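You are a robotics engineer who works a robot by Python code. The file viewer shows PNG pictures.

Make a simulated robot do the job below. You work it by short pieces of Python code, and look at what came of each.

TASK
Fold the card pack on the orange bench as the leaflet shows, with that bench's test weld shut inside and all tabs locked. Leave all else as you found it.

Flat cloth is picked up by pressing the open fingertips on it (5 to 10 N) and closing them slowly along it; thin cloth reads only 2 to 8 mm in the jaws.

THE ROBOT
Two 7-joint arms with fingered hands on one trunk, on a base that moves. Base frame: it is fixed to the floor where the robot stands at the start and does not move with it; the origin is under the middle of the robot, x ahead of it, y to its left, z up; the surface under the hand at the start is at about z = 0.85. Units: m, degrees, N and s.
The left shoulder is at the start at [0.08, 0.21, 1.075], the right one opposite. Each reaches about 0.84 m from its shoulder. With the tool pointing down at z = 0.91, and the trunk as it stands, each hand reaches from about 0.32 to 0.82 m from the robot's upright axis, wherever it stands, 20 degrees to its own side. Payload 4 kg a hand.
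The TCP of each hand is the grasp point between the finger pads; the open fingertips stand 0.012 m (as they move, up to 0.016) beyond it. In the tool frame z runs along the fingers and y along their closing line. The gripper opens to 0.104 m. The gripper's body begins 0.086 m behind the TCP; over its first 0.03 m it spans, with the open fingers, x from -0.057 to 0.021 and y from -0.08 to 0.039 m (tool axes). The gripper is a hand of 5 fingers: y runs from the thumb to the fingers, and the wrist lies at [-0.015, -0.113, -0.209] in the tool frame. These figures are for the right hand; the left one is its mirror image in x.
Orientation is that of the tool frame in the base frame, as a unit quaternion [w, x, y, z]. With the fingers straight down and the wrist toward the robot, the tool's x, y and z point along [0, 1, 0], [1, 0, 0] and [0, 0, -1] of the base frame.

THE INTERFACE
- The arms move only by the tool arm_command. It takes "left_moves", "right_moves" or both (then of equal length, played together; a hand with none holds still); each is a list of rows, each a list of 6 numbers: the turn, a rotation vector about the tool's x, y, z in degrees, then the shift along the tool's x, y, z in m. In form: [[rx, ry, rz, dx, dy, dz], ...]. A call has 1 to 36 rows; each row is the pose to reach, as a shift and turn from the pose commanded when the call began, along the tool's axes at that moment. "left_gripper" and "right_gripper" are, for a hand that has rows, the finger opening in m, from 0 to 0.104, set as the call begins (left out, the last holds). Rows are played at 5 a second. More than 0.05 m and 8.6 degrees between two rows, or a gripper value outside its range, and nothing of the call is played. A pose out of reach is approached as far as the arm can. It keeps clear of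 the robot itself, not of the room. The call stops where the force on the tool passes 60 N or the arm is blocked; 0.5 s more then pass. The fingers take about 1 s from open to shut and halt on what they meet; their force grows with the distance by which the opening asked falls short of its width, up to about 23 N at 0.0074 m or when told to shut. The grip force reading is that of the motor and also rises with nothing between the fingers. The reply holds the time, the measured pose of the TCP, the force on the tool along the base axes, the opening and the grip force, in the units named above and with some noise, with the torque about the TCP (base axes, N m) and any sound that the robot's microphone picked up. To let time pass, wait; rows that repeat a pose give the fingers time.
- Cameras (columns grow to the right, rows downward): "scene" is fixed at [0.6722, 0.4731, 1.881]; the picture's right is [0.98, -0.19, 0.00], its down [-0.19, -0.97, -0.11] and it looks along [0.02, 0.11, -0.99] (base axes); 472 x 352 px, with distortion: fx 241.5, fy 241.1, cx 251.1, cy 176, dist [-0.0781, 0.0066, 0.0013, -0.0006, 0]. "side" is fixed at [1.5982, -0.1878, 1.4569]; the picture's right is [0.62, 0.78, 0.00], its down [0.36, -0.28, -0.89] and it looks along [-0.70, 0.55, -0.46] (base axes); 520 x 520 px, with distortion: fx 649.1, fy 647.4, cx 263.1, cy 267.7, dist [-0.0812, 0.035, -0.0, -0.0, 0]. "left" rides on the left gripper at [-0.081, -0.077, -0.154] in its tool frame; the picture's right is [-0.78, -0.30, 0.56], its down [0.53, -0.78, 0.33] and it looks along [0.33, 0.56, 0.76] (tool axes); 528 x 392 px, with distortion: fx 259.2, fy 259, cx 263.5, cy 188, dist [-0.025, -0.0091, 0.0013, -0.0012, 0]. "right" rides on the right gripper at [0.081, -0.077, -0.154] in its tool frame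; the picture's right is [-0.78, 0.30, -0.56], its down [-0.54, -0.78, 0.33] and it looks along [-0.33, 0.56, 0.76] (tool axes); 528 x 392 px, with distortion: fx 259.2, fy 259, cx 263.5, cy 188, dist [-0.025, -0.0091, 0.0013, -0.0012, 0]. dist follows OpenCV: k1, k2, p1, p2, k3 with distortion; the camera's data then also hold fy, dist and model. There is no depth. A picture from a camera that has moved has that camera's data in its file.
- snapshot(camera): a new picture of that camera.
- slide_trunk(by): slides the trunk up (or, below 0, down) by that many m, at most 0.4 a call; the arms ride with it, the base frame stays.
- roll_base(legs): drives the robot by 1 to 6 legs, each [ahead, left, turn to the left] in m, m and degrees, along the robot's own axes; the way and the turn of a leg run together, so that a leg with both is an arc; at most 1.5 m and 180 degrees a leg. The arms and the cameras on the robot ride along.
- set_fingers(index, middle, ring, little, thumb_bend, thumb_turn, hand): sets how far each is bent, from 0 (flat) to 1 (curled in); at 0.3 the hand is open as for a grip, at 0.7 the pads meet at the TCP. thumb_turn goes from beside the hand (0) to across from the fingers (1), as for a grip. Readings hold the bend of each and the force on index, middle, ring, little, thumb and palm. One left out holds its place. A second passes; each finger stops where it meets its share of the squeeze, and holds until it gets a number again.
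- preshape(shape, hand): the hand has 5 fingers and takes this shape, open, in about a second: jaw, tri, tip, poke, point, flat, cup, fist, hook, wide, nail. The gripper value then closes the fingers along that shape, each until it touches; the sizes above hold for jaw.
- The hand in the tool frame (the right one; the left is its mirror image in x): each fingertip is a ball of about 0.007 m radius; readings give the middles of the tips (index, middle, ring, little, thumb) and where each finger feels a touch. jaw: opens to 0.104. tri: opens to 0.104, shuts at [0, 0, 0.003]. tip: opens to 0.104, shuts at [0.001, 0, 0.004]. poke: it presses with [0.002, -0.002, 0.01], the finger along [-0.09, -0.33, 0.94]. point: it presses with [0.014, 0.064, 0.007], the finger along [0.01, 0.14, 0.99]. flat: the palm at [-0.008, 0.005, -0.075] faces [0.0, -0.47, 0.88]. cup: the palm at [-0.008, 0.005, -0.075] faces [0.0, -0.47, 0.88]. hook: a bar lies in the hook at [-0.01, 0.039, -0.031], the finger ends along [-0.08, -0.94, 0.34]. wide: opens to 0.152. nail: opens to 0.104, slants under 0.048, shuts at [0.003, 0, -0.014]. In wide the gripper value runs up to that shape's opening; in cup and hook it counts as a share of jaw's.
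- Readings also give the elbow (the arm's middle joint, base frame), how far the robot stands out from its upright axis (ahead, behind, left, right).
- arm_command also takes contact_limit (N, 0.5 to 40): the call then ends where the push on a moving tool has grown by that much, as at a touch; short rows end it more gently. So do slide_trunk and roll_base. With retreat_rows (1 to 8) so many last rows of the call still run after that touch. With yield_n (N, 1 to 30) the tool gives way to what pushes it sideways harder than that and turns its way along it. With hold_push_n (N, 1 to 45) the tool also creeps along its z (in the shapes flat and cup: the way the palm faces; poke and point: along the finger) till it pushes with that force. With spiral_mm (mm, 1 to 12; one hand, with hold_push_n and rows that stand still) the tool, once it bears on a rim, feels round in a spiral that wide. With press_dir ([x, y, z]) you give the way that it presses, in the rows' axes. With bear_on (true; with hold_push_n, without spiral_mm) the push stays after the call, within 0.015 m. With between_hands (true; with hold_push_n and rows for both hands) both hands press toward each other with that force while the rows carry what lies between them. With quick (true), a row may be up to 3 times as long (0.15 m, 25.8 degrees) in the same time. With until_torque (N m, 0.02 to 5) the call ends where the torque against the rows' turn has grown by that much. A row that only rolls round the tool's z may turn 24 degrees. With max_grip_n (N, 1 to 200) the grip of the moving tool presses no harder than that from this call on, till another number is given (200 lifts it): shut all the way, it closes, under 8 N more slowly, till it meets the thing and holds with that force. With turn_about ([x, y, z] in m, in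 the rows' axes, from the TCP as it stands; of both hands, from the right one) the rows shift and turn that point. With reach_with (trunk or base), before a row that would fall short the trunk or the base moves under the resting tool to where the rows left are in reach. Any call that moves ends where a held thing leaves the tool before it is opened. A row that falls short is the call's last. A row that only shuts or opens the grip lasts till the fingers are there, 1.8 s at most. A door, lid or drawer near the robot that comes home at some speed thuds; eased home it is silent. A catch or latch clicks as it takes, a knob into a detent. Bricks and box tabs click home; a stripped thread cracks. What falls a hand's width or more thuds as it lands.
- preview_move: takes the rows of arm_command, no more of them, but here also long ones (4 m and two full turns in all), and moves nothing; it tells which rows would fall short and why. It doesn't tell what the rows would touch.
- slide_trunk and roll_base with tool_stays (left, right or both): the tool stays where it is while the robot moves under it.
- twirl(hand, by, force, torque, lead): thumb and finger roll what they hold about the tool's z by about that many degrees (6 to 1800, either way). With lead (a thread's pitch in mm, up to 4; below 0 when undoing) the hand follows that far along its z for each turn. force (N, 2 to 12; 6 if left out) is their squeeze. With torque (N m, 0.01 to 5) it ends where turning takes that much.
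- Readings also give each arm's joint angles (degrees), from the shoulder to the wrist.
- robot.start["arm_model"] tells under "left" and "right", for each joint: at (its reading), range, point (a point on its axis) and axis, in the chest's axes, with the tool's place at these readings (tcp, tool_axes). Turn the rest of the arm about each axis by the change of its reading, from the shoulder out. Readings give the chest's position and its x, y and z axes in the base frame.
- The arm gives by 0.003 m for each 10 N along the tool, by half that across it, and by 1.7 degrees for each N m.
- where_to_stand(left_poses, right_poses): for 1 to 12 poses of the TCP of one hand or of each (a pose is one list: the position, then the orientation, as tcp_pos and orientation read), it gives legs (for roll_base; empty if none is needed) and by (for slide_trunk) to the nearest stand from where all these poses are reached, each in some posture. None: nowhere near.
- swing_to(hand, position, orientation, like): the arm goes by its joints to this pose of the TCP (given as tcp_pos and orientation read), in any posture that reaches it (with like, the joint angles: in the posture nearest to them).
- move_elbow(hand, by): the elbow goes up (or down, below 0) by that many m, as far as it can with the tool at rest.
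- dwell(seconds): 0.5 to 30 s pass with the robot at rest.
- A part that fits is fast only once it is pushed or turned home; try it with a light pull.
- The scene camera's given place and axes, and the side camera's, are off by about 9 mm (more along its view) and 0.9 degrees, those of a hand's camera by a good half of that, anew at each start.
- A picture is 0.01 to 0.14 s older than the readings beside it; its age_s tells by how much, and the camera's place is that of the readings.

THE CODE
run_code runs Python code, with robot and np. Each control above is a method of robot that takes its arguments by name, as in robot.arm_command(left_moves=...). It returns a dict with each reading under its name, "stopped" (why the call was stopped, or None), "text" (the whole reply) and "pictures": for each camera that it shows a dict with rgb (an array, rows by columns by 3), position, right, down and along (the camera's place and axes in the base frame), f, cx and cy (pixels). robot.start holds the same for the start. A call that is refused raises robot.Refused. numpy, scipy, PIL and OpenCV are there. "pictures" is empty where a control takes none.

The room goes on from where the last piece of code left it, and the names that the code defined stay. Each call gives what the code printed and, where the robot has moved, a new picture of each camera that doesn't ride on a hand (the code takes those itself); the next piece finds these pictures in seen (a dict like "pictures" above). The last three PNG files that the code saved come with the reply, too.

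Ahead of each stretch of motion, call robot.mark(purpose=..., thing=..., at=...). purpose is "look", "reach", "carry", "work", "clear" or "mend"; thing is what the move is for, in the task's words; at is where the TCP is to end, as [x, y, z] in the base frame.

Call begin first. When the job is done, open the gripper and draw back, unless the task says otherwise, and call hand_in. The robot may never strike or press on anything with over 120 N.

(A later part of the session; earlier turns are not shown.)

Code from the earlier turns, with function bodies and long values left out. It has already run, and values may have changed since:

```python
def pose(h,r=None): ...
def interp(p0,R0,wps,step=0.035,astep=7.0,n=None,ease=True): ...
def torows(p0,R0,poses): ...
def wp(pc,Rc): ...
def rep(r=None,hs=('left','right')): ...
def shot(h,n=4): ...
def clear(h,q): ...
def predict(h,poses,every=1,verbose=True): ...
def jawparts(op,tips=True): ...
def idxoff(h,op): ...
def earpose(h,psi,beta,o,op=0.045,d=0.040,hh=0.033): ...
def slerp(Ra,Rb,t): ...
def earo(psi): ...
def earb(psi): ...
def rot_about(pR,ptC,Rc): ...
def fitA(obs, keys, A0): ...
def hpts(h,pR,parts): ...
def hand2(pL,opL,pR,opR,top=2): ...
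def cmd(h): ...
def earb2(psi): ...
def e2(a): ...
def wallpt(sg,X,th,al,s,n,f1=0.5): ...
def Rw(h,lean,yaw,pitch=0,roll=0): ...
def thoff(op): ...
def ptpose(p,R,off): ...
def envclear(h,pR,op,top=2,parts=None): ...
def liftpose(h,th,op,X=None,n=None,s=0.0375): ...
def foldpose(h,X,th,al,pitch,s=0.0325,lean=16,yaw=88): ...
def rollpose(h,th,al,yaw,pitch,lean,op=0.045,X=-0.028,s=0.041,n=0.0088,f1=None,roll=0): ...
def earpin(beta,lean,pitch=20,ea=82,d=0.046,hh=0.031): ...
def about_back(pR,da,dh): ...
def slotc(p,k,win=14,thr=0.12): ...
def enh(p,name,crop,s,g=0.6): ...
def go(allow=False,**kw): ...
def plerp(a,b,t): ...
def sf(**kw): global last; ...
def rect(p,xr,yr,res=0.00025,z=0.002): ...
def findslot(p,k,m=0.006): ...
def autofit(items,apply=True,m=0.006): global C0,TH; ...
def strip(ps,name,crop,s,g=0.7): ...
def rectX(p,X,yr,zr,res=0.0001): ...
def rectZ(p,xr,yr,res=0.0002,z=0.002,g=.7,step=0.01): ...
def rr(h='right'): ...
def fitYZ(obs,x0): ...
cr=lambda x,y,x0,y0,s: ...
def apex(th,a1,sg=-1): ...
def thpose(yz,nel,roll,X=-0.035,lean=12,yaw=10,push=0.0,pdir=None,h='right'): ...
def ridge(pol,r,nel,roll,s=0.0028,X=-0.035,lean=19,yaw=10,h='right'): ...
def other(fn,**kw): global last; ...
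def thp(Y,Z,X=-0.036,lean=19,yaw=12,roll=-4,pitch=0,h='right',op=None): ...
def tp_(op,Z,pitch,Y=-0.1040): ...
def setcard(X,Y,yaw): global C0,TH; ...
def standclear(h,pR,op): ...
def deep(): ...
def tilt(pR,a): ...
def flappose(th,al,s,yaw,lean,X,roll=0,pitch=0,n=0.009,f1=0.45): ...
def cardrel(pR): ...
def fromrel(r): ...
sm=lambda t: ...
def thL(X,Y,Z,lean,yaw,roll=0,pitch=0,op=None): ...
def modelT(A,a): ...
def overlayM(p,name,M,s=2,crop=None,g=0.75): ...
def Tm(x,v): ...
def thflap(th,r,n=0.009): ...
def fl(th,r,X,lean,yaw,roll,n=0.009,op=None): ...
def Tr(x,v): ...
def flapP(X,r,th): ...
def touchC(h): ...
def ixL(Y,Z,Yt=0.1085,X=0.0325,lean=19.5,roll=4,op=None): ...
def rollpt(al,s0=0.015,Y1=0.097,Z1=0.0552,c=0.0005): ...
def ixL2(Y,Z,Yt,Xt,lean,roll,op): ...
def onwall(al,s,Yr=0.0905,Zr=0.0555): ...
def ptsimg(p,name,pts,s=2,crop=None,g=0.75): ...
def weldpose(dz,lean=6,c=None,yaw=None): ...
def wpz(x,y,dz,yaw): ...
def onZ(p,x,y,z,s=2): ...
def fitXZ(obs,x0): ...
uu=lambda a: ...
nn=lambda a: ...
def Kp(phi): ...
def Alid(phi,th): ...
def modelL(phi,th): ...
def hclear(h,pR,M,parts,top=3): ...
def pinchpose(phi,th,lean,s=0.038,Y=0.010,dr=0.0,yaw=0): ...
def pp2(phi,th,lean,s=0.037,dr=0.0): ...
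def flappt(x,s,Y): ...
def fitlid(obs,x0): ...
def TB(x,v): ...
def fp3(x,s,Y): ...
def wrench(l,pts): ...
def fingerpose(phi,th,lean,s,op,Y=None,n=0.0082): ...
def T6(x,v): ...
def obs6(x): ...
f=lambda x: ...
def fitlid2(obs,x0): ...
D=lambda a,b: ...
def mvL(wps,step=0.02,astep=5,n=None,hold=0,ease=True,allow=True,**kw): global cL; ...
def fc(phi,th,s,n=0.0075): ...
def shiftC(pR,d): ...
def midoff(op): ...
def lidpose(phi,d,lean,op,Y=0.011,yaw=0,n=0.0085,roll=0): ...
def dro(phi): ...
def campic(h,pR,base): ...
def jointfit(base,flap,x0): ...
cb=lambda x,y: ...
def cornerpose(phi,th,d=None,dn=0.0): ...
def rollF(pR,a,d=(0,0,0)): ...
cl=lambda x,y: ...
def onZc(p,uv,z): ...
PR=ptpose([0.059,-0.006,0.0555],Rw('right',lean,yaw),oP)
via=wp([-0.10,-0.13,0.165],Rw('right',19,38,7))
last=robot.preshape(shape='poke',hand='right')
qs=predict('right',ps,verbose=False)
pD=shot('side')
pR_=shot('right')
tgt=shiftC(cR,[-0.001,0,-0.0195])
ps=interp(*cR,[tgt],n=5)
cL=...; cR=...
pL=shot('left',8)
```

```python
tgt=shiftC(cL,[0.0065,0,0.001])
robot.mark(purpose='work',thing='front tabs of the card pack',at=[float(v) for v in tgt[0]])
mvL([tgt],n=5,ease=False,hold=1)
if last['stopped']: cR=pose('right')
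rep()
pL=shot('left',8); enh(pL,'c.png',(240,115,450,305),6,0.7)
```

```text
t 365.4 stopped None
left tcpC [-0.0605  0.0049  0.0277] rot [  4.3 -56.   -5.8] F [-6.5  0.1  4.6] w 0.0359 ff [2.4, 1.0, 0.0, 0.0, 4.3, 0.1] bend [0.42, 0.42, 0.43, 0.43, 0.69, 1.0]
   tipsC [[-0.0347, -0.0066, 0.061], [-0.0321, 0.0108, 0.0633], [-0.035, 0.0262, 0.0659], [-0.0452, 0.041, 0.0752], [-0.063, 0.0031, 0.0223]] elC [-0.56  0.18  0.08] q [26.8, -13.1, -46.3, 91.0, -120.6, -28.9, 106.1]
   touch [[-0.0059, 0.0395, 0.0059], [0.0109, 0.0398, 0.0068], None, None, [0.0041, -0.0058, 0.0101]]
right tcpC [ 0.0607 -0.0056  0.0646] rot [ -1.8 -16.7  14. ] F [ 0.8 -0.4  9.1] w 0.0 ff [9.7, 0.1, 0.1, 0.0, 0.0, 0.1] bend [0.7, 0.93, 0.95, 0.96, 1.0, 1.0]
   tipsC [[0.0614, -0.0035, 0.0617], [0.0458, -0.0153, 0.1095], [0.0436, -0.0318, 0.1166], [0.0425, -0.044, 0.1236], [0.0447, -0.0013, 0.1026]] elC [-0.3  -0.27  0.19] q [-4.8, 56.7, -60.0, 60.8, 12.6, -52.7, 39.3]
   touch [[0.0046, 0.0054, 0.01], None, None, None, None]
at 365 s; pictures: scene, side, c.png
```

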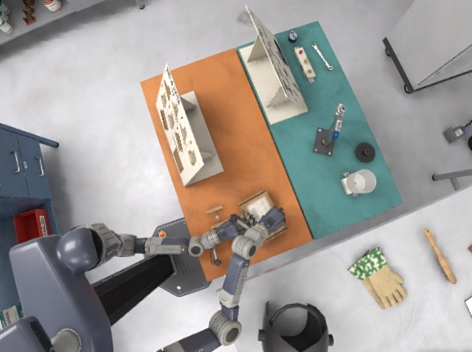

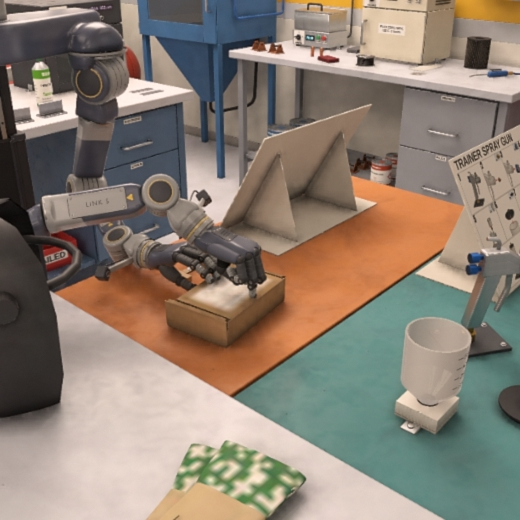

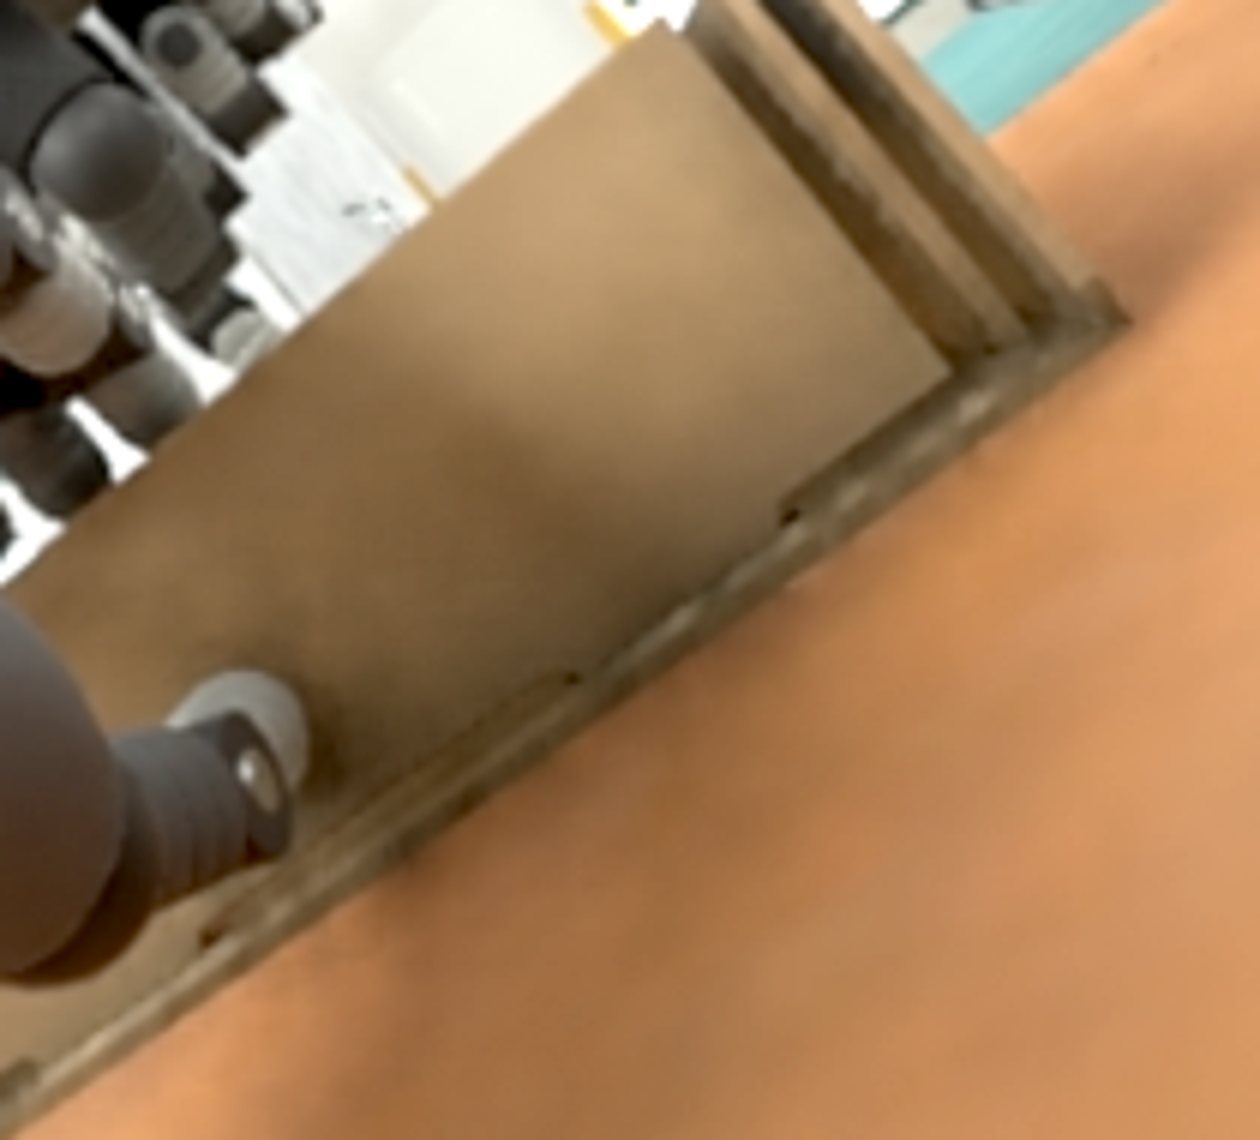

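```python
tgt=shiftC(cL,[0.001,0,0.003])
robot.mark(purpose='work',thing='front tabs of the card pack',at=[float(v) for v in tgt[0]])
mvL([tgt],n=3,ease=False,hold=1)
if last['stopped']: cR=pose('right')
rep()
pL=shot('left',10); enh(pL,'c.png',(240,115,450,305),6,0.7); enh(pL,'b.png',(320,160,440,250),10,0.6)
```

```text
t 366.7 stopped None
left tcpC [-0.0572  0.0056  0.0306] rot [  4.5 -55.7  -5.6] F [-2.2 -1.7  0.5] w 0.0346 ff [0.7, 0.0, 0.0, 0.0, 2.1, 0.0] bend [0.43, 0.42, 0.43, 0.43, 0.69, 1.0]
   tipsC [[-0.0312, -0.0049, 0.0635], [-0.0287, 0.0119, 0.0644], [-0.0315, 0.027, 0.0687], [-0.0418, 0.0417, 0.0781], [-0.0586, 0.0045, 0.023]] elC [-0.56  0.18  0.08] q [27.5, -12.9, -46.8, 91.6, -119.1, -28.3, 104.5]
   touch [[-0.0076, 0.0375, 0.0065], None, None, None, [0.0031, -0.0073, 0.0105]]
right tcpC [ 0.0604 -0.0055  0.0648] rot [ -1.8 -16.7  14. ] F [ 1.5 -0.4  9.9] w 0.0 ff [9.7, 0.0, 0.1, 0.1, 0.1, 0.0] bend [0.7, 0.93, 0.95, 0.96, 1.0, 1.0]
   tipsC [[0.0611, -0.0034, 0.0619], [0.0455, -0.0152, 0.1097], [0.0433, -0.0317, 0.1168], [0.0422, -0.0439, 0.1238], [0.0444, -0.0012, 0.1028]] elC [-0.3  -0.27  0.19] q [-4.8, 56.7, -60.0, 61.0, 12.5, -52.8, 39.4]
   touch [[0.005, 0.0041, 0.0105], None, None, None, None]
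at 367 s; pictures: scene, side, c.png, b.png
```

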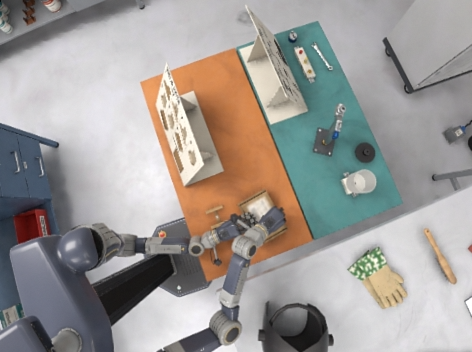

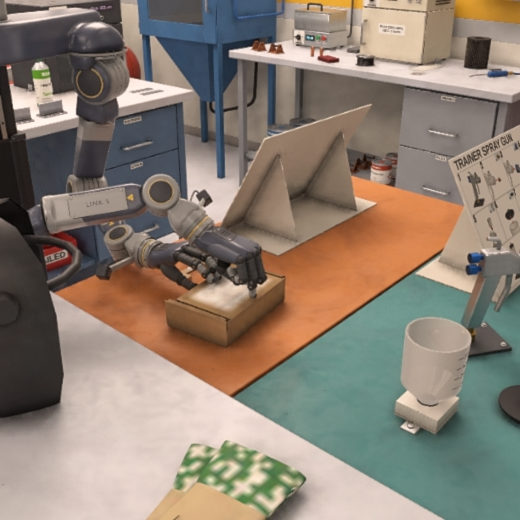

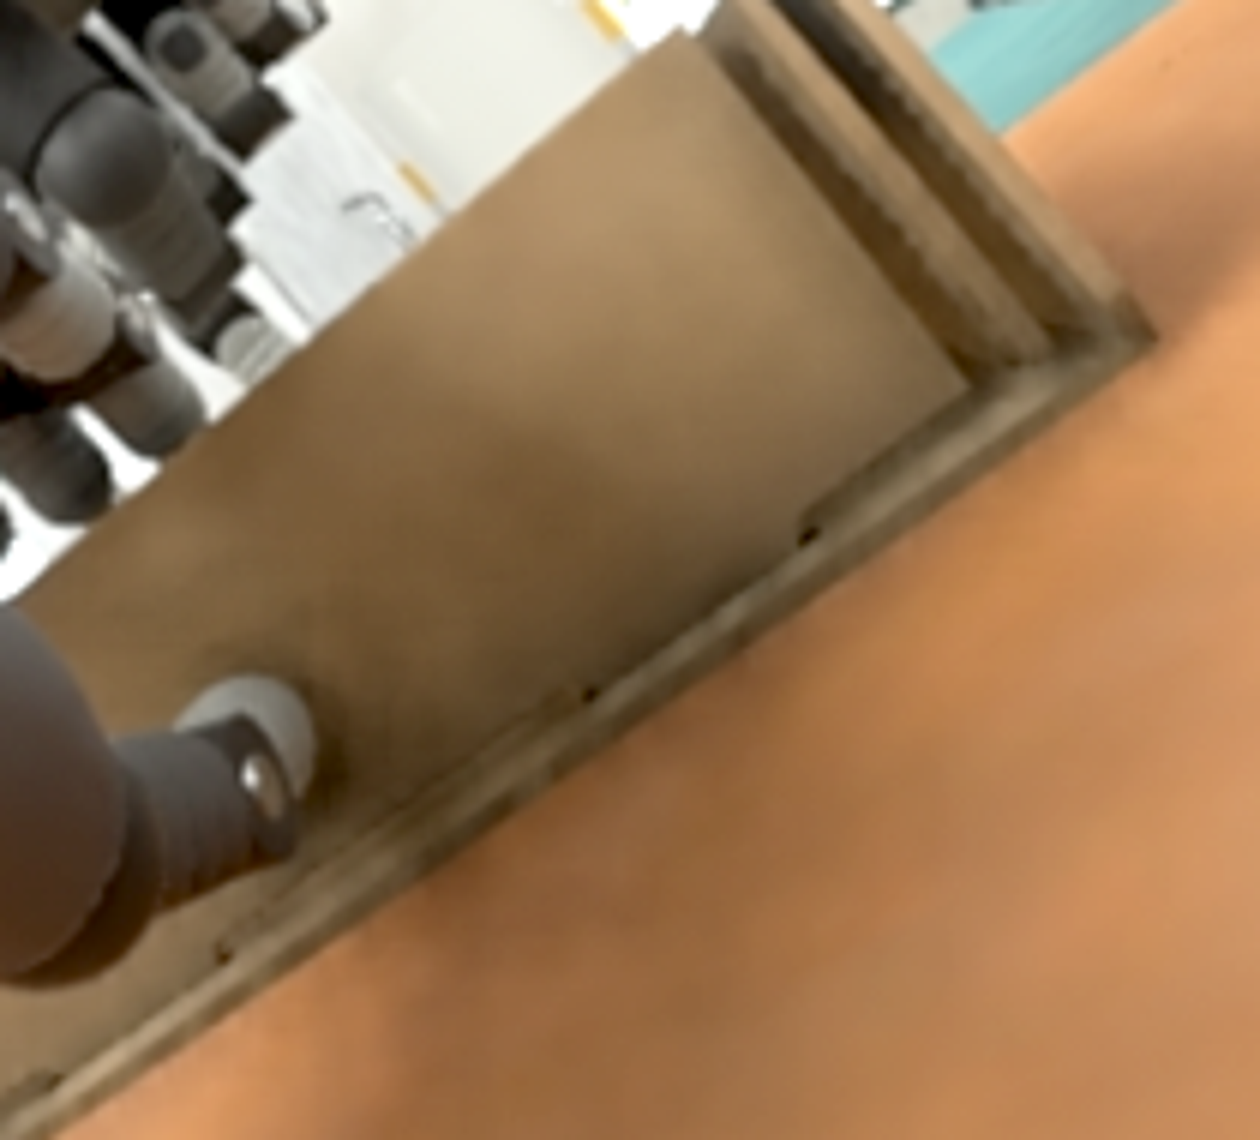

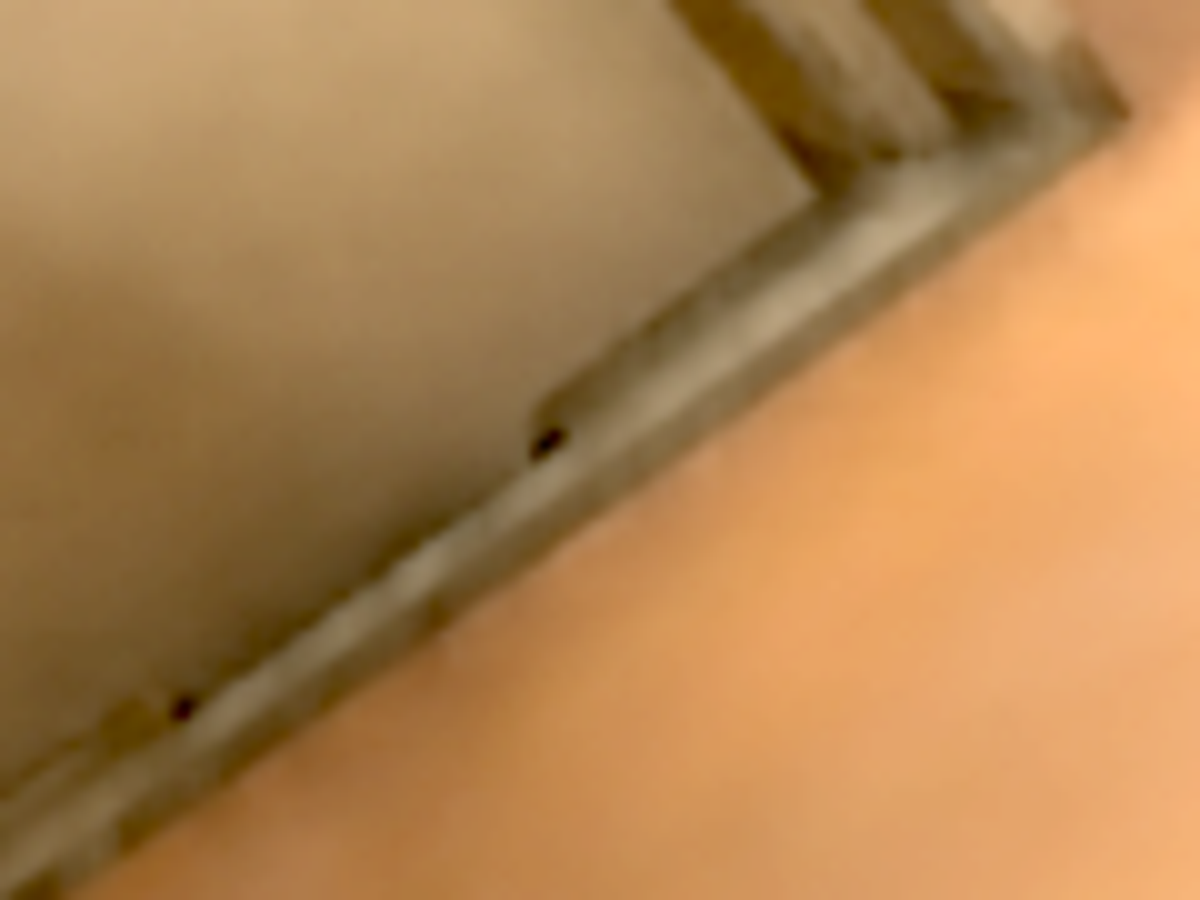

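```python
tgt=shiftC(cL,[0.001,0,-0.008])
robot.mark(purpose='work',thing='front tabs of the card pack',at=[float(v) for v in tgt[0]])
mvL([tgt],n=4,ease=False,hold=1)
if last['stopped']: cR=pose('right')
rep()
pL=shot('left',10); enh(pL,'c.png',(240,115,450,305),6,0.7); enh(pL,'b.png',(320,160,440,250),10,0.6)
```

```text
>> ['heard: click, click']
t 368.0 stopped None
left tcpC [-0.0566  0.0054  0.0271] rot [  4.6 -56.2  -5.4] F [-4.4  0.7  4.6] w 0.0347 ff [2.5, 1.1, 0.0, 0.0, 3.9, 0.0] bend [0.42, 0.42, 0.43, 0.43, 0.69, 1.0]
   tipsC [[-0.0297, -0.0059, 0.0627], [-0.0287, 0.0111, 0.062], [-0.0313, 0.027, 0.0654], [-0.0417, 0.0416, 0.0747], [-0.0589, 0.0036, 0.0225]] elC [-0.56  0.18  0.07] q [26.4, -12.3, -46.1, 90.2, -120.6, -29.4, 106.7]
   touch [[-0.006, 0.0401, 0.0059], [0.0108, 0.0393, 0.0068], None, None, [0.0026, -0.0046, 0.0108]]
right tcpC [ 0.0595 -0.0048  0.0651] rot [ -1.8 -16.7  14. ] F [-2.3 -0.4 10.2] w 0.0 ff [9.7, 0.1, 0.0, 0.0, 0.0, 0.0] bend [0.69, 0.93, 0.95, 0.96, 1.0, 1.0]
   tipsC [[0.0623, -0.0024, 0.0616], [0.0446, -0.0145, 0.11], [0.0424, -0.0309, 0.1171], [0.0413, -0.0432, 0.1241], [0.0435, -0.0005, 0.1031]] elC [-0.3  -0.27  0.19] q [-4.8, 56.6, -60.0, 60.9, 12.6, -52.8, 39.3]
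   touch [[0.0047, 0.0068, 0.0114], None, None, None, None]
  > heard: click, click
at 368 s; pictures: scene, side, c.png, b.png
```

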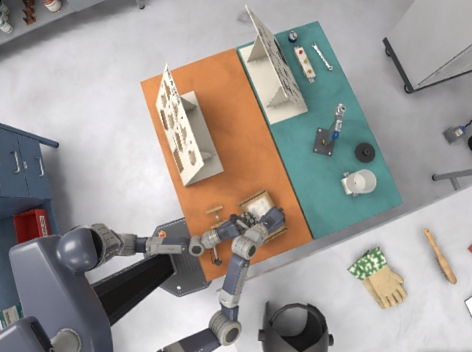

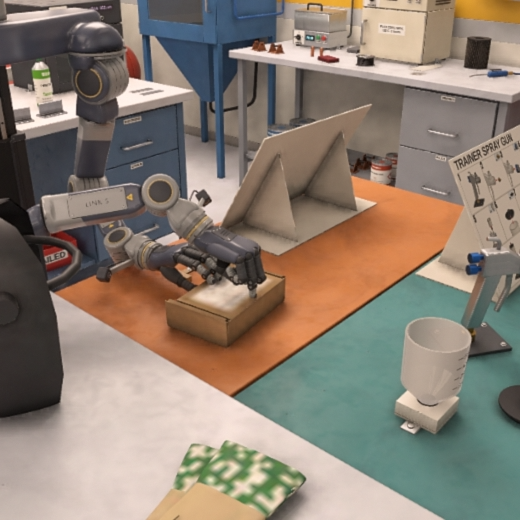

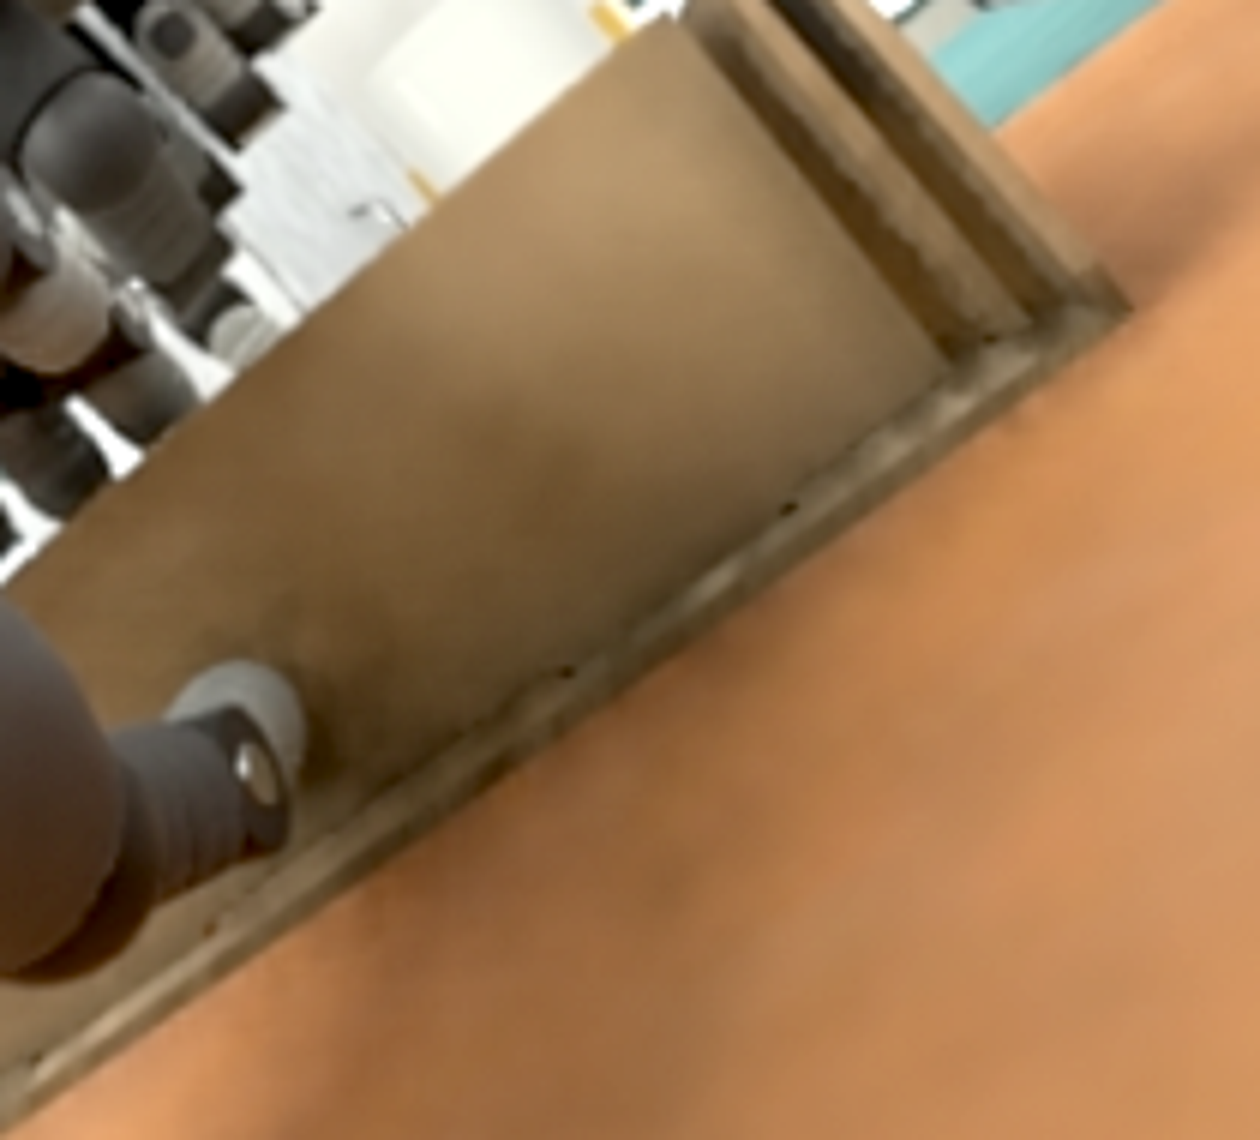

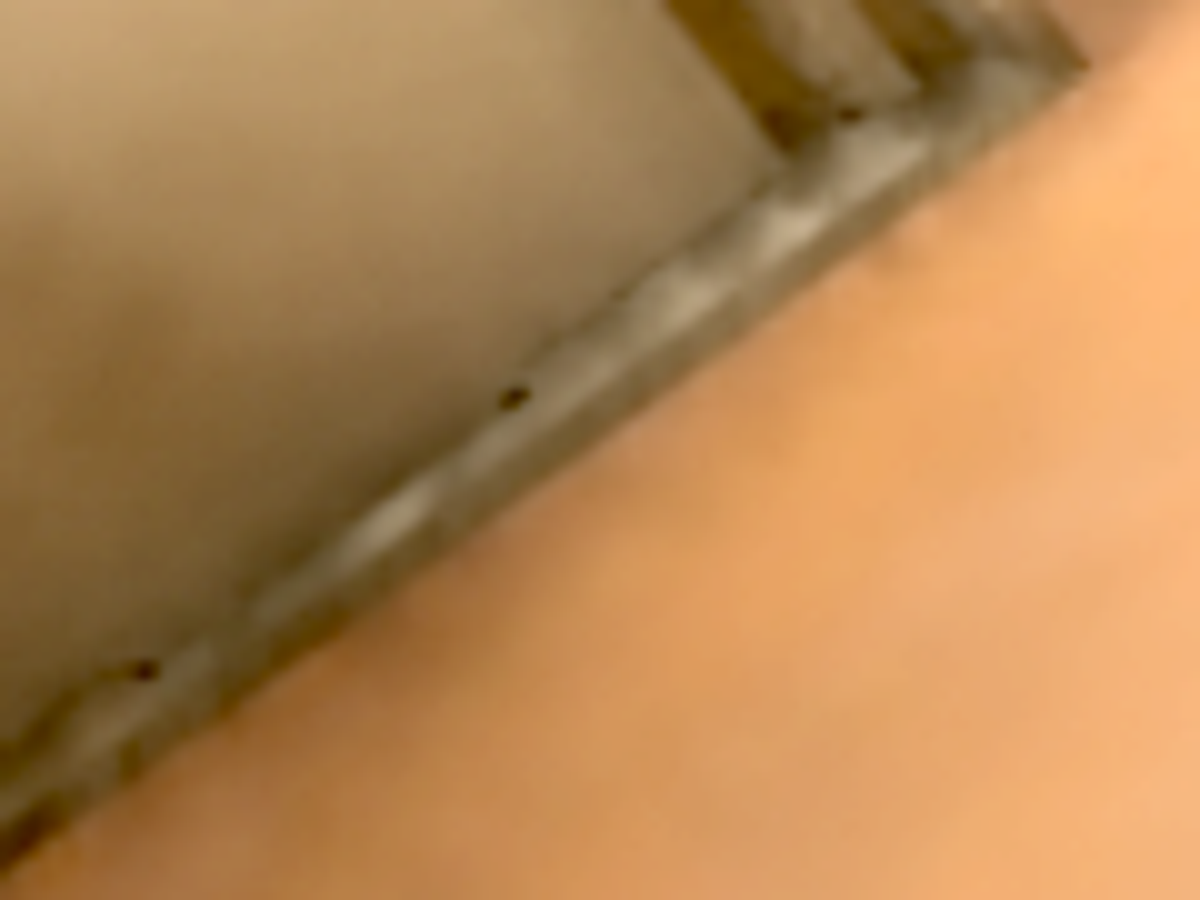

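```python
w1=shiftC(cL,[-0.003,0,-0.003]); w2=shiftC(cL,[-0.008,0,0.010]); w3=rollF(cL,-8,(-0.035,0.008,0.045))
ps=[shiftC(cL,[-0.0015,0,-0.002]),w1,w1]+interp(*w1,[w2,w3],step=0.016,ease=False)
print([hand2(p,0.036,pose('right'),0.0,1)[0] for p in ps]); print([hclear('left',p,modelL(90,85),jawparts(0.036),1)[0] for p in ps])
robot.mark(purpose='clear',thing='lid of the card pack',at=[float(v) for v in ps[-1][0]])
go(left_moves=torows(*cL,ps),allow=True)
if last['stopped']: cL=pose('left'); cR=pose('right')
else: cL=ps[-1]
rep()
pL=shot('left',10); enh(pL,'c.png',(150,100,480,392),4,0.7)
```

```text
[(0.055, 'idx_up', 'th'), (0.057, 'idx_up', 'th'), (0.057, 'idx_up', 'th'), (0.048, 'little_up', 'cam'), (0.039, 'little_up', 'cam'), (0.031, 'little_up', 'cam'), (0.023, 'little_up', 'cam'), (0.016, 'little_up', 'cam')]
[(-0.006, 'th', 'base'), (-0.004, 'th', 'base'), (-0.004, 'th', 'base'), (-0.007, 'mid_tip', 'lid'), (0.002, 'idx_tip', 'flap'), (0.014, 'idx_tip', 'lid'), (0.026, 'idx_tip', 'lid'), (0.037, 'idx_tip', 'lid')]
  >> ['stopped in row 4 (left hand): the held thing left the tool; the commanded pose is now the measured one']
t 369.6 stopped stopped in row 4 (left hand): the held thing left the tool; the commanded pose is now the measured one
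left tcpC [-0.0576  0.0057  0.0258] rot [  4.5 -56.9  -5.5] F [ 0.3 -0.2  2.1] w 0.0357 ff [1.9, 1.0, 0.1, 0.0, 0.0, 0.0] bend [0.41, 0.41, 0.43, 0.43, 0.7, 1.0]
   tipsC [[-0.0305, -0.0058, 0.0617], [-0.0288, 0.0117, 0.0623], [-0.0327, 0.0272, 0.0644], [-0.0432, 0.0419, 0.0735], [-0.0598, 0.0038, 0.0212]] elC [-0.55  0.19  0.07] q [18.3, -11.1, -40.3, 89.9, -119.0, -32.0, 106.7]
   touch [[-0.0056, 0.0412, 0.0058], [0.0118, 0.0405, 0.0071], None, None, None]
right tcpC [ 0.0587 -0.0056  0.0647] rot [ -1.8 -16.5  14.1] F [-1.3 -0.1  1.7] w 0.0 ff [1.8, 0.1, 0.0, 0.0, 0.1, 0.0] bend [0.68, 0.93, 0.95, 0.96, 1.0, 1.0]
   tipsC [[0.063, -0.0024, 0.0616], [0.044, -0.0152, 0.1096], [0.0419, -0.0317, 0.1168], [0.0408, -0.0439, 0.1238], [0.0429, -0.0012, 0.1028]] elC [-0.31 -0.27  0.19] q [-4.6, 56.5, -60.0, 61.5, 12.5, -53.1, 39.3]
   touch [[0.004, 0.0074, 0.0113], None, None, None, None]
  > stopped in row 4 (left hand): the held thing left the tool; the commanded pose is now the measured one
at 370 s; pictures: scene, side, c.png
```

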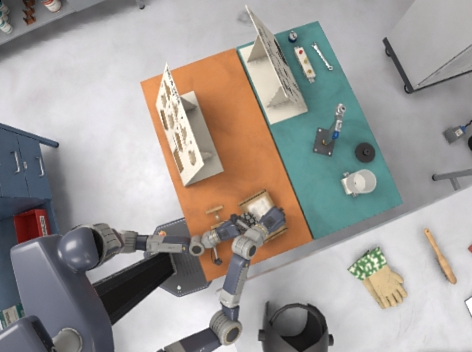

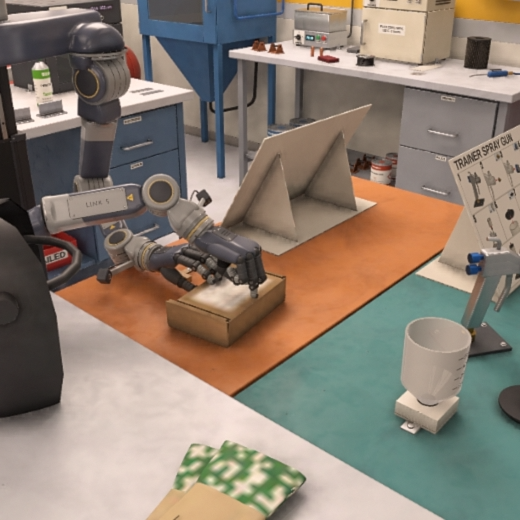

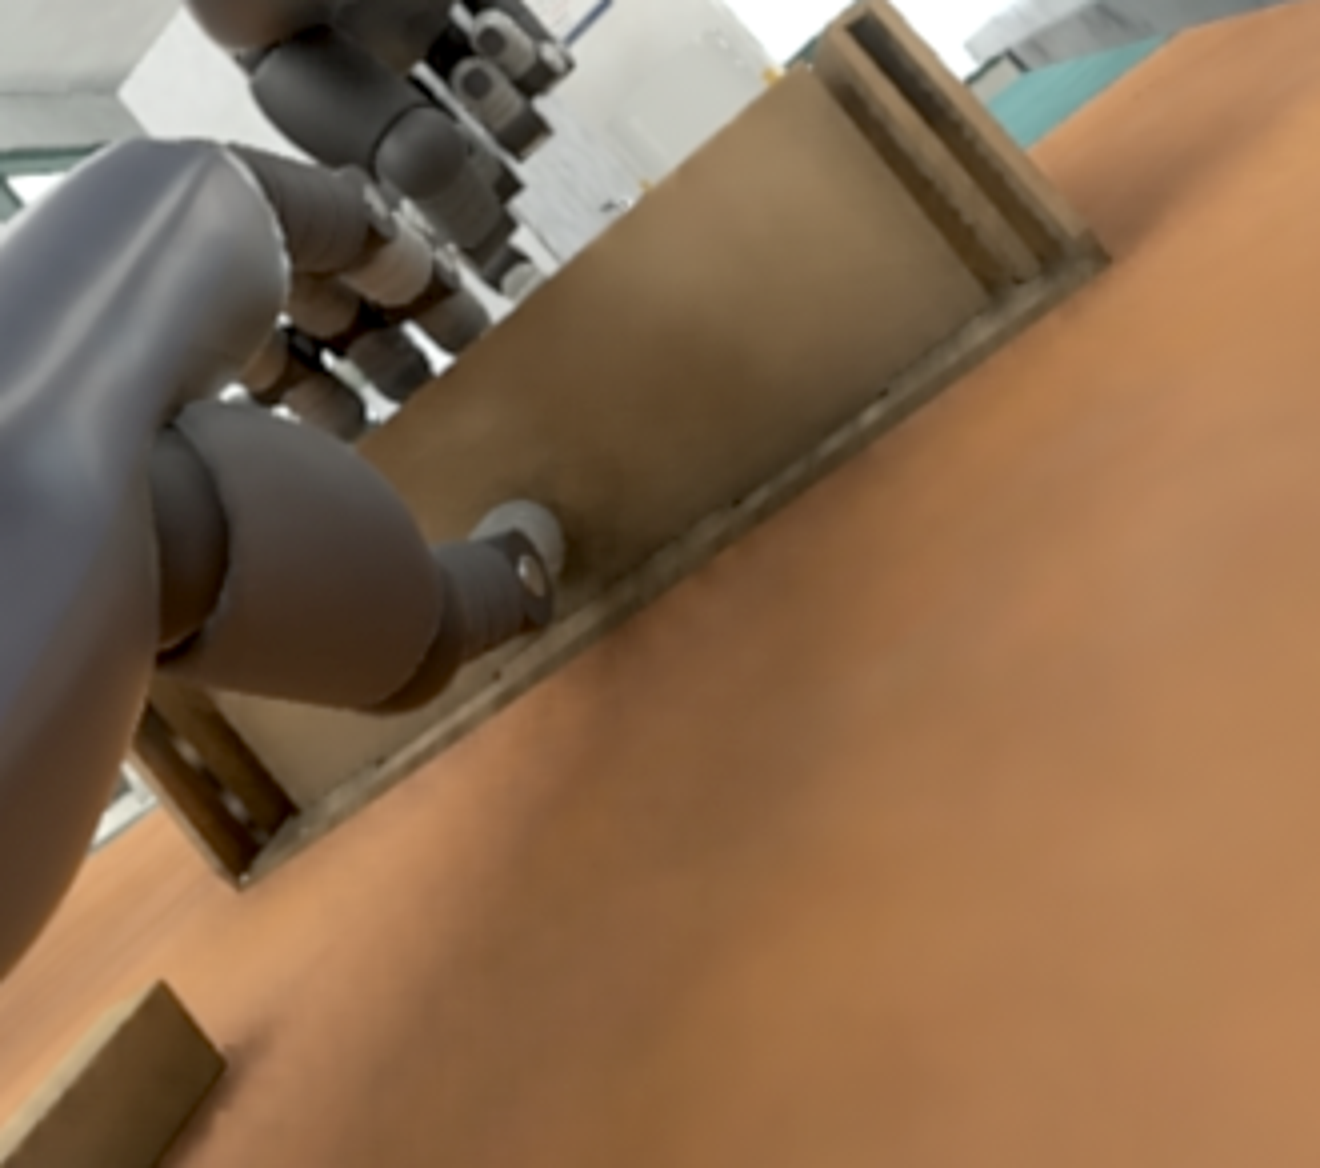

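```python
R1=shiftC(cR,[-0.004,-0.002,0.02]); R2=shiftC(cR,[-0.02,-0.015,0.07])
L1=shiftC(cL,[-0.004,0,0.010]); L2=rollF(cL,-7,(-0.03,0.006,0.04))
psR=interp(*cR,[R1,R2],step=0.02,n=5); psL=interp(*cL,[L1,L2],step=0.015,n=5)
print([hand2(a,0.036,b,0.0,1)[0] for a,b in zip(psL,psR)],[float(clear('right',q)[0][0]) for q in predict('right',psR,verbose=False)])
robot.mark(purpose='clear',thing='card pack',at=[float(v) for v in psL[-1][0]])
go(left_moves=torows(*cL,psL),right_moves=torows(*cR,psR),allow=True)
if last['stopped']: cL=pose('left'); cR=pose('right')
else: cL=psL[-1]; cR=psR[-1]
rep()
pL=shot('left',10); enh(pL,'c.png',(150,100,480,392),4,0.7)
pR_=shot('right',6); enh(pR_,'b.png',(0,100,400,392),3,0.8)
```

```text
[(0.057, 'idx_up', 'th'), (0.063, 'little_up', 'cam'), (0.068, 'little_up', 'cam'), (0.074, 'little_up', 'cam'), (0.076, 'little_up', 'cam')] [0.079, 0.076, 0.071, 0.067, 0.065]
t 371.7 stopped None
left tcpC [-0.092   0.0111  0.0673] rot [  4.2 -49.5  -5.3] F [-0.2 -0.6  0. ] w 0.0272 ff [0.0, 0.0, 0.1, 0.0, 0.0, 0.1] bend [0.43, 0.42, 0.43, 0.43, 0.74, 1.0]
   tipsC [[-0.0622, 0.0013, 0.0969], [-0.0611, 0.017, 0.0986], [-0.0625, 0.0329, 0.1024], [-0.0718, 0.0475, 0.1127], [-0.0921, 0.0083, 0.0682]] elC [-0.6   0.16  0.09] q [29.6, -22.1, -47.8, 106.8, -93.9, -23.1, 72.4]
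right tcpC [ 0.0401 -0.0196  0.1349] rot [ -1.8 -16.6  14.1] F [ 0.7 -0.1 -0.3] w 0.0 ff [0.0, 0.0, 0.1, 0.1, 0.0, 0.1] bend [0.71, 0.93, 0.95, 0.96, 1.0, 1.0]
   tipsC [[0.0406, -0.0173, 0.1314], [0.0253, -0.0293, 0.1798], [0.0232, -0.0458, 0.1869], [0.0222, -0.058, 0.194], [0.0242, -0.0153, 0.173]] elC [-0.3  -0.28  0.2 ] q [-0.8, 59.6, -57.3, 73.1, 16.6, -64.8, 35.5]
at 372 s; pictures: scene, side, c.png, b.png
```

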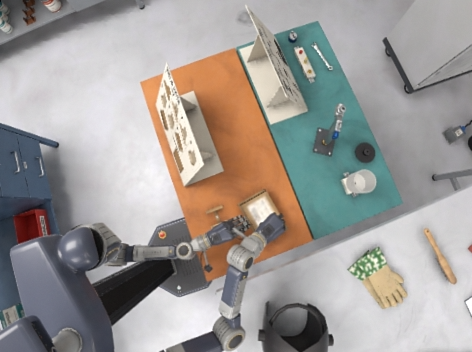

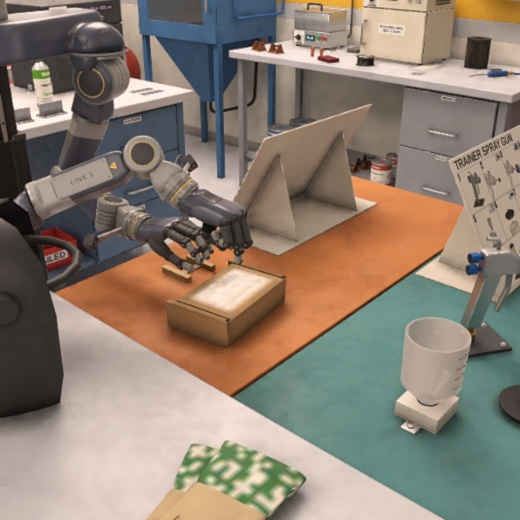

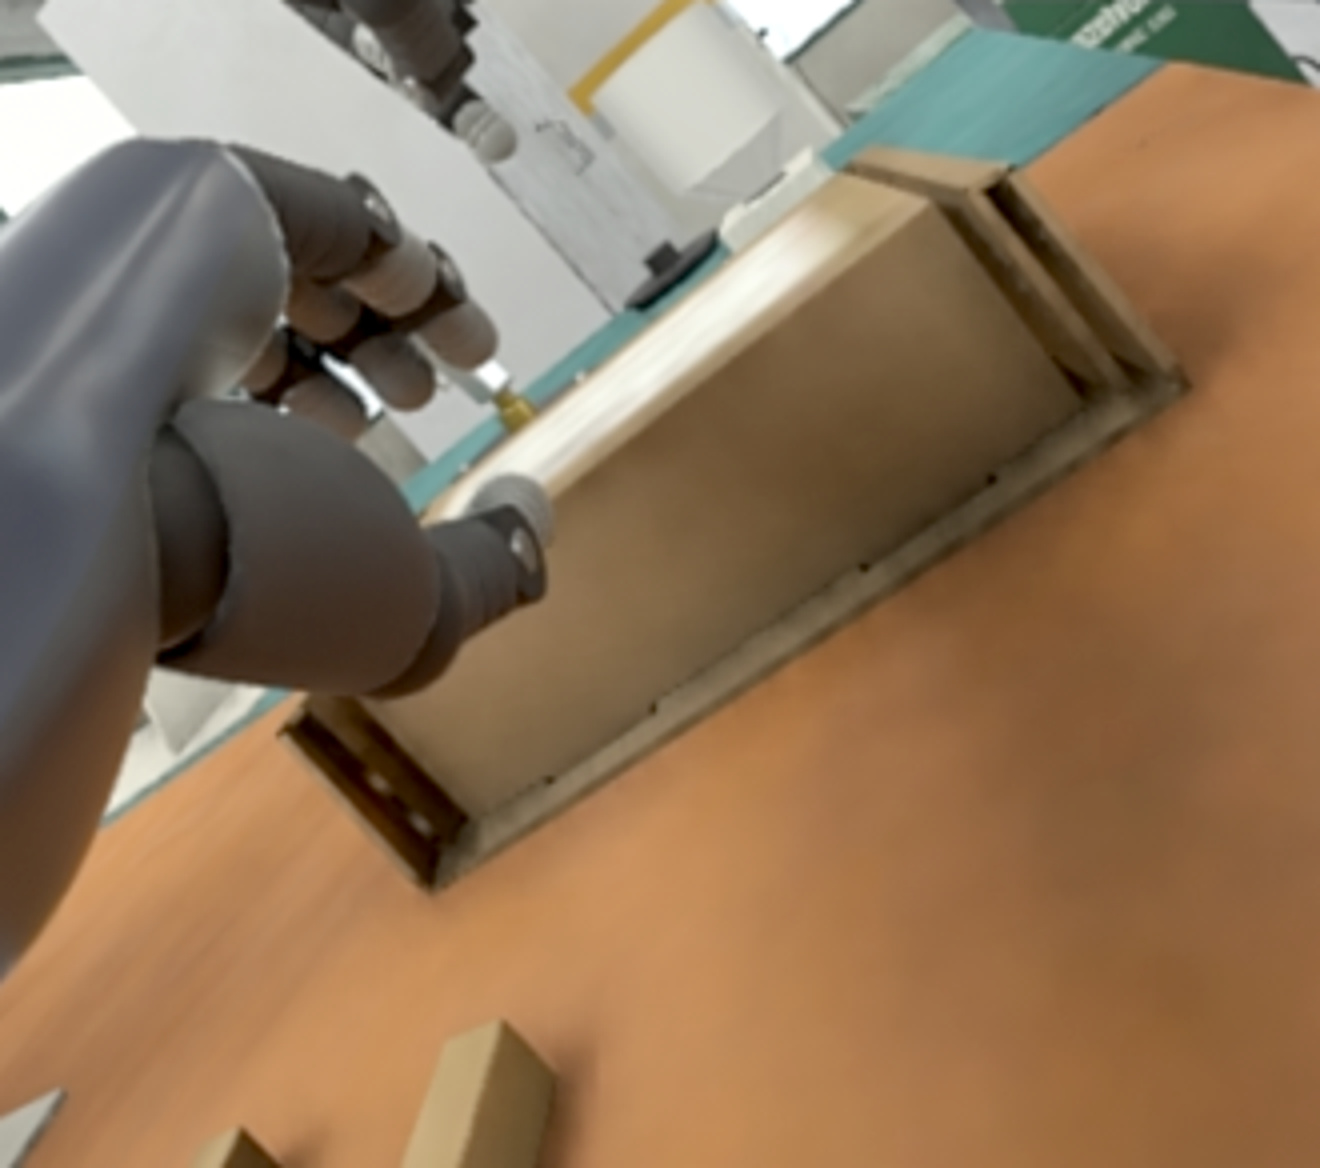

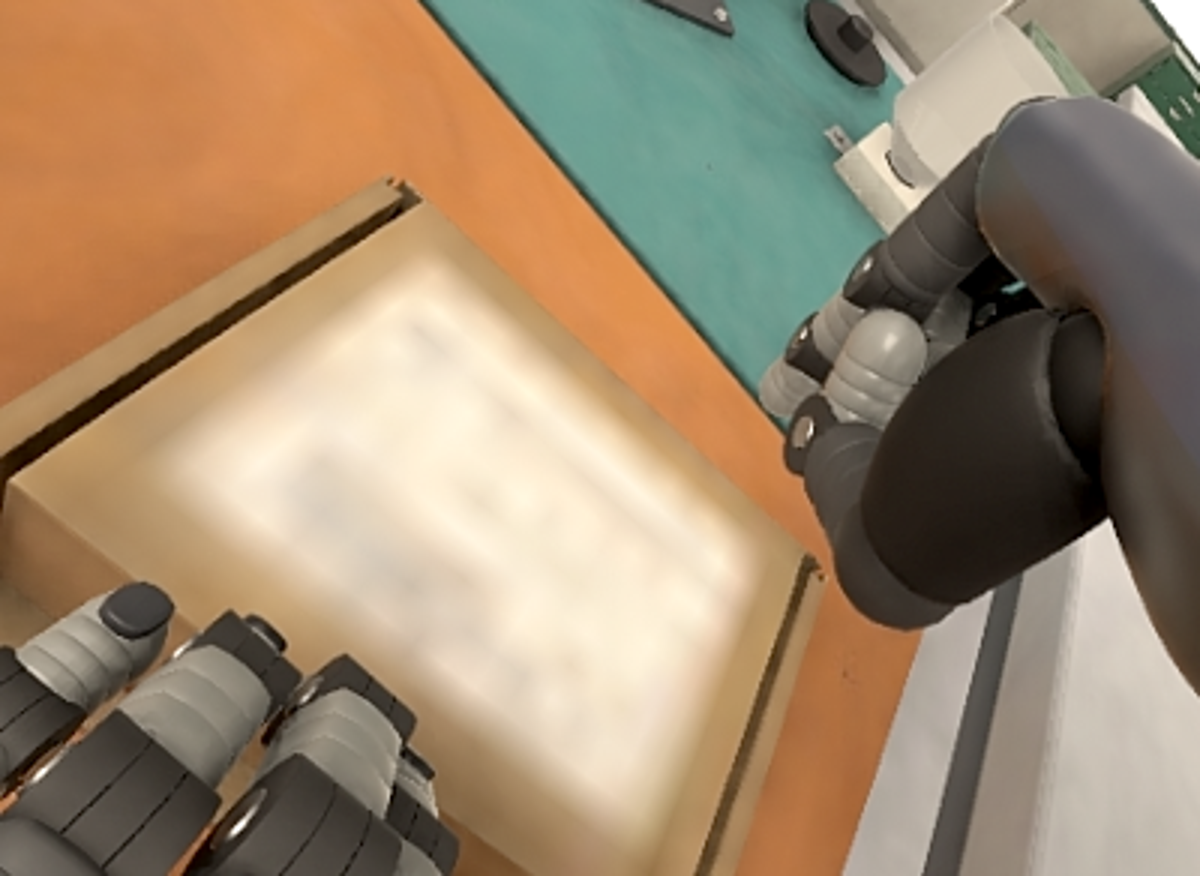

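```python
RF=wp([-0.16,-0.14,0.19],Rw('right',20,34,4)); LF=wp([-0.19,0.075,0.14],Rw('left',38,14))
psR=interp(*cR,[wp([-0.03,-0.08,0.175],Rw('right',17,20,1)),RF],step=0.035,n=9); psL=interp(*cL,[LF],step=0.03,n=9)
qR=predict('right',psR,verbose=False); qL=predict('left',psL,verbose=False)
for a,b,q,q2 in zip(psL,psR,qR,qL):
    print(hand2(a,0.08,b,0.0,1),[(float(c[0]),c[1],c[2]) for c in clear('right',q)[:1]+clear('left',q2)[:1]],hclear('left',a,modelL(90,85),jawparts(0.08),1),envclear('left',a,0.08,1))
print(hand2(LF,0.08,RF,0.104,1),envclear('right',RF,0.104,2))
print(robot.preview_move(left_moves=torows(*cL,psL),right_moves=torows(*cR,psR))['text'][:300])
```

```text
[(0.07, 'idx_up', 'th')] [(0.065, 'elbow', 'helmet'), (0.117, 'cam', 'white')] [(0.047, 'idx_tip', 'lid')] [(0.028, 'th', 'bench')]
[(0.079, 'idx_up', 'th')] [(0.065, 'elbow', 'helmet'), (0.13, 'cam', 'white')] [(0.058, 'idx_tip', 'flap')] [(0.038, 'th', 'bench')]
[(0.089, 'idx_up', 'cam')] [(0.069, 'elbow', 'helmet'), (0.142, 'cam', 'white')] [(0.07, 'idx_tip', 'lid')] [(0.047, 'th', 'bench')]
[(0.097, 'palm', 'cam')] [(0.073, 'fore', 'helmet'), (0.156, 'cam', 'white')] [(0.083, 'idx_tip', 'lid')] [(0.057, 'th', 'bench')]
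[(0.103, 'palm', 'cam')] [(0.076, 'elbow', 'white'), (0.171, 'cam', 'white')] [(0.095, 'ring_tip', 'iL')] [(0.067, 'th', 'bench')]
[(0.116, 'palm', 'cam')] [(0.071, 'elbow', 'white'), (0.18, 'hand', 'stand')] [(0.105, 'mid_tip', 'sL')] [(0.077, 'th', 'bench')]
[(0.12, 'cam', 'cam')] [(0.069, 'elbow', 'white'), (0.178, 'hand', 'stand')] [(0.116, 'mid_tip', 'iL')] [(0.087, 'th', 'bench')]
[(0.122, 'cam', 'cam')] [(0.068, 'elbow', 'white'), (0.177, 'hand', 'stand')] [(0.126, 'mid_tip', 'wL')] [(0.096, 'th', 'bench')]
[(0.125, 'cam', 'cam')] [(0.07, 'elbow', 'white'), (0.177, 'hand', 'stand')] [(0.132, 'mid_tip', 'wL')] [(0.101, 'th', 'bench')]
[(0.125, 'cam', 'cam')] [(np.float64(0.113), 'wrist', 'helmet'), (np.float64(0.116), 'little_up', 'helmet')]
every row is in reach
left fingertips at the last pose, as now bent (base frame): [[0.539, 0.43, 0.961], [0.538, 0.447, 0.963], [0.534, 0.462, 0.969], [0.525, 0.474, 0.982], [0.504, 0.432, 0.94]]
right fingertips at the last pose, as now bent (base frame): [[0.6, 0.244, 0.986], [0.592, 0.23, 1.035],
at 372 s; pictures: scene, side
```

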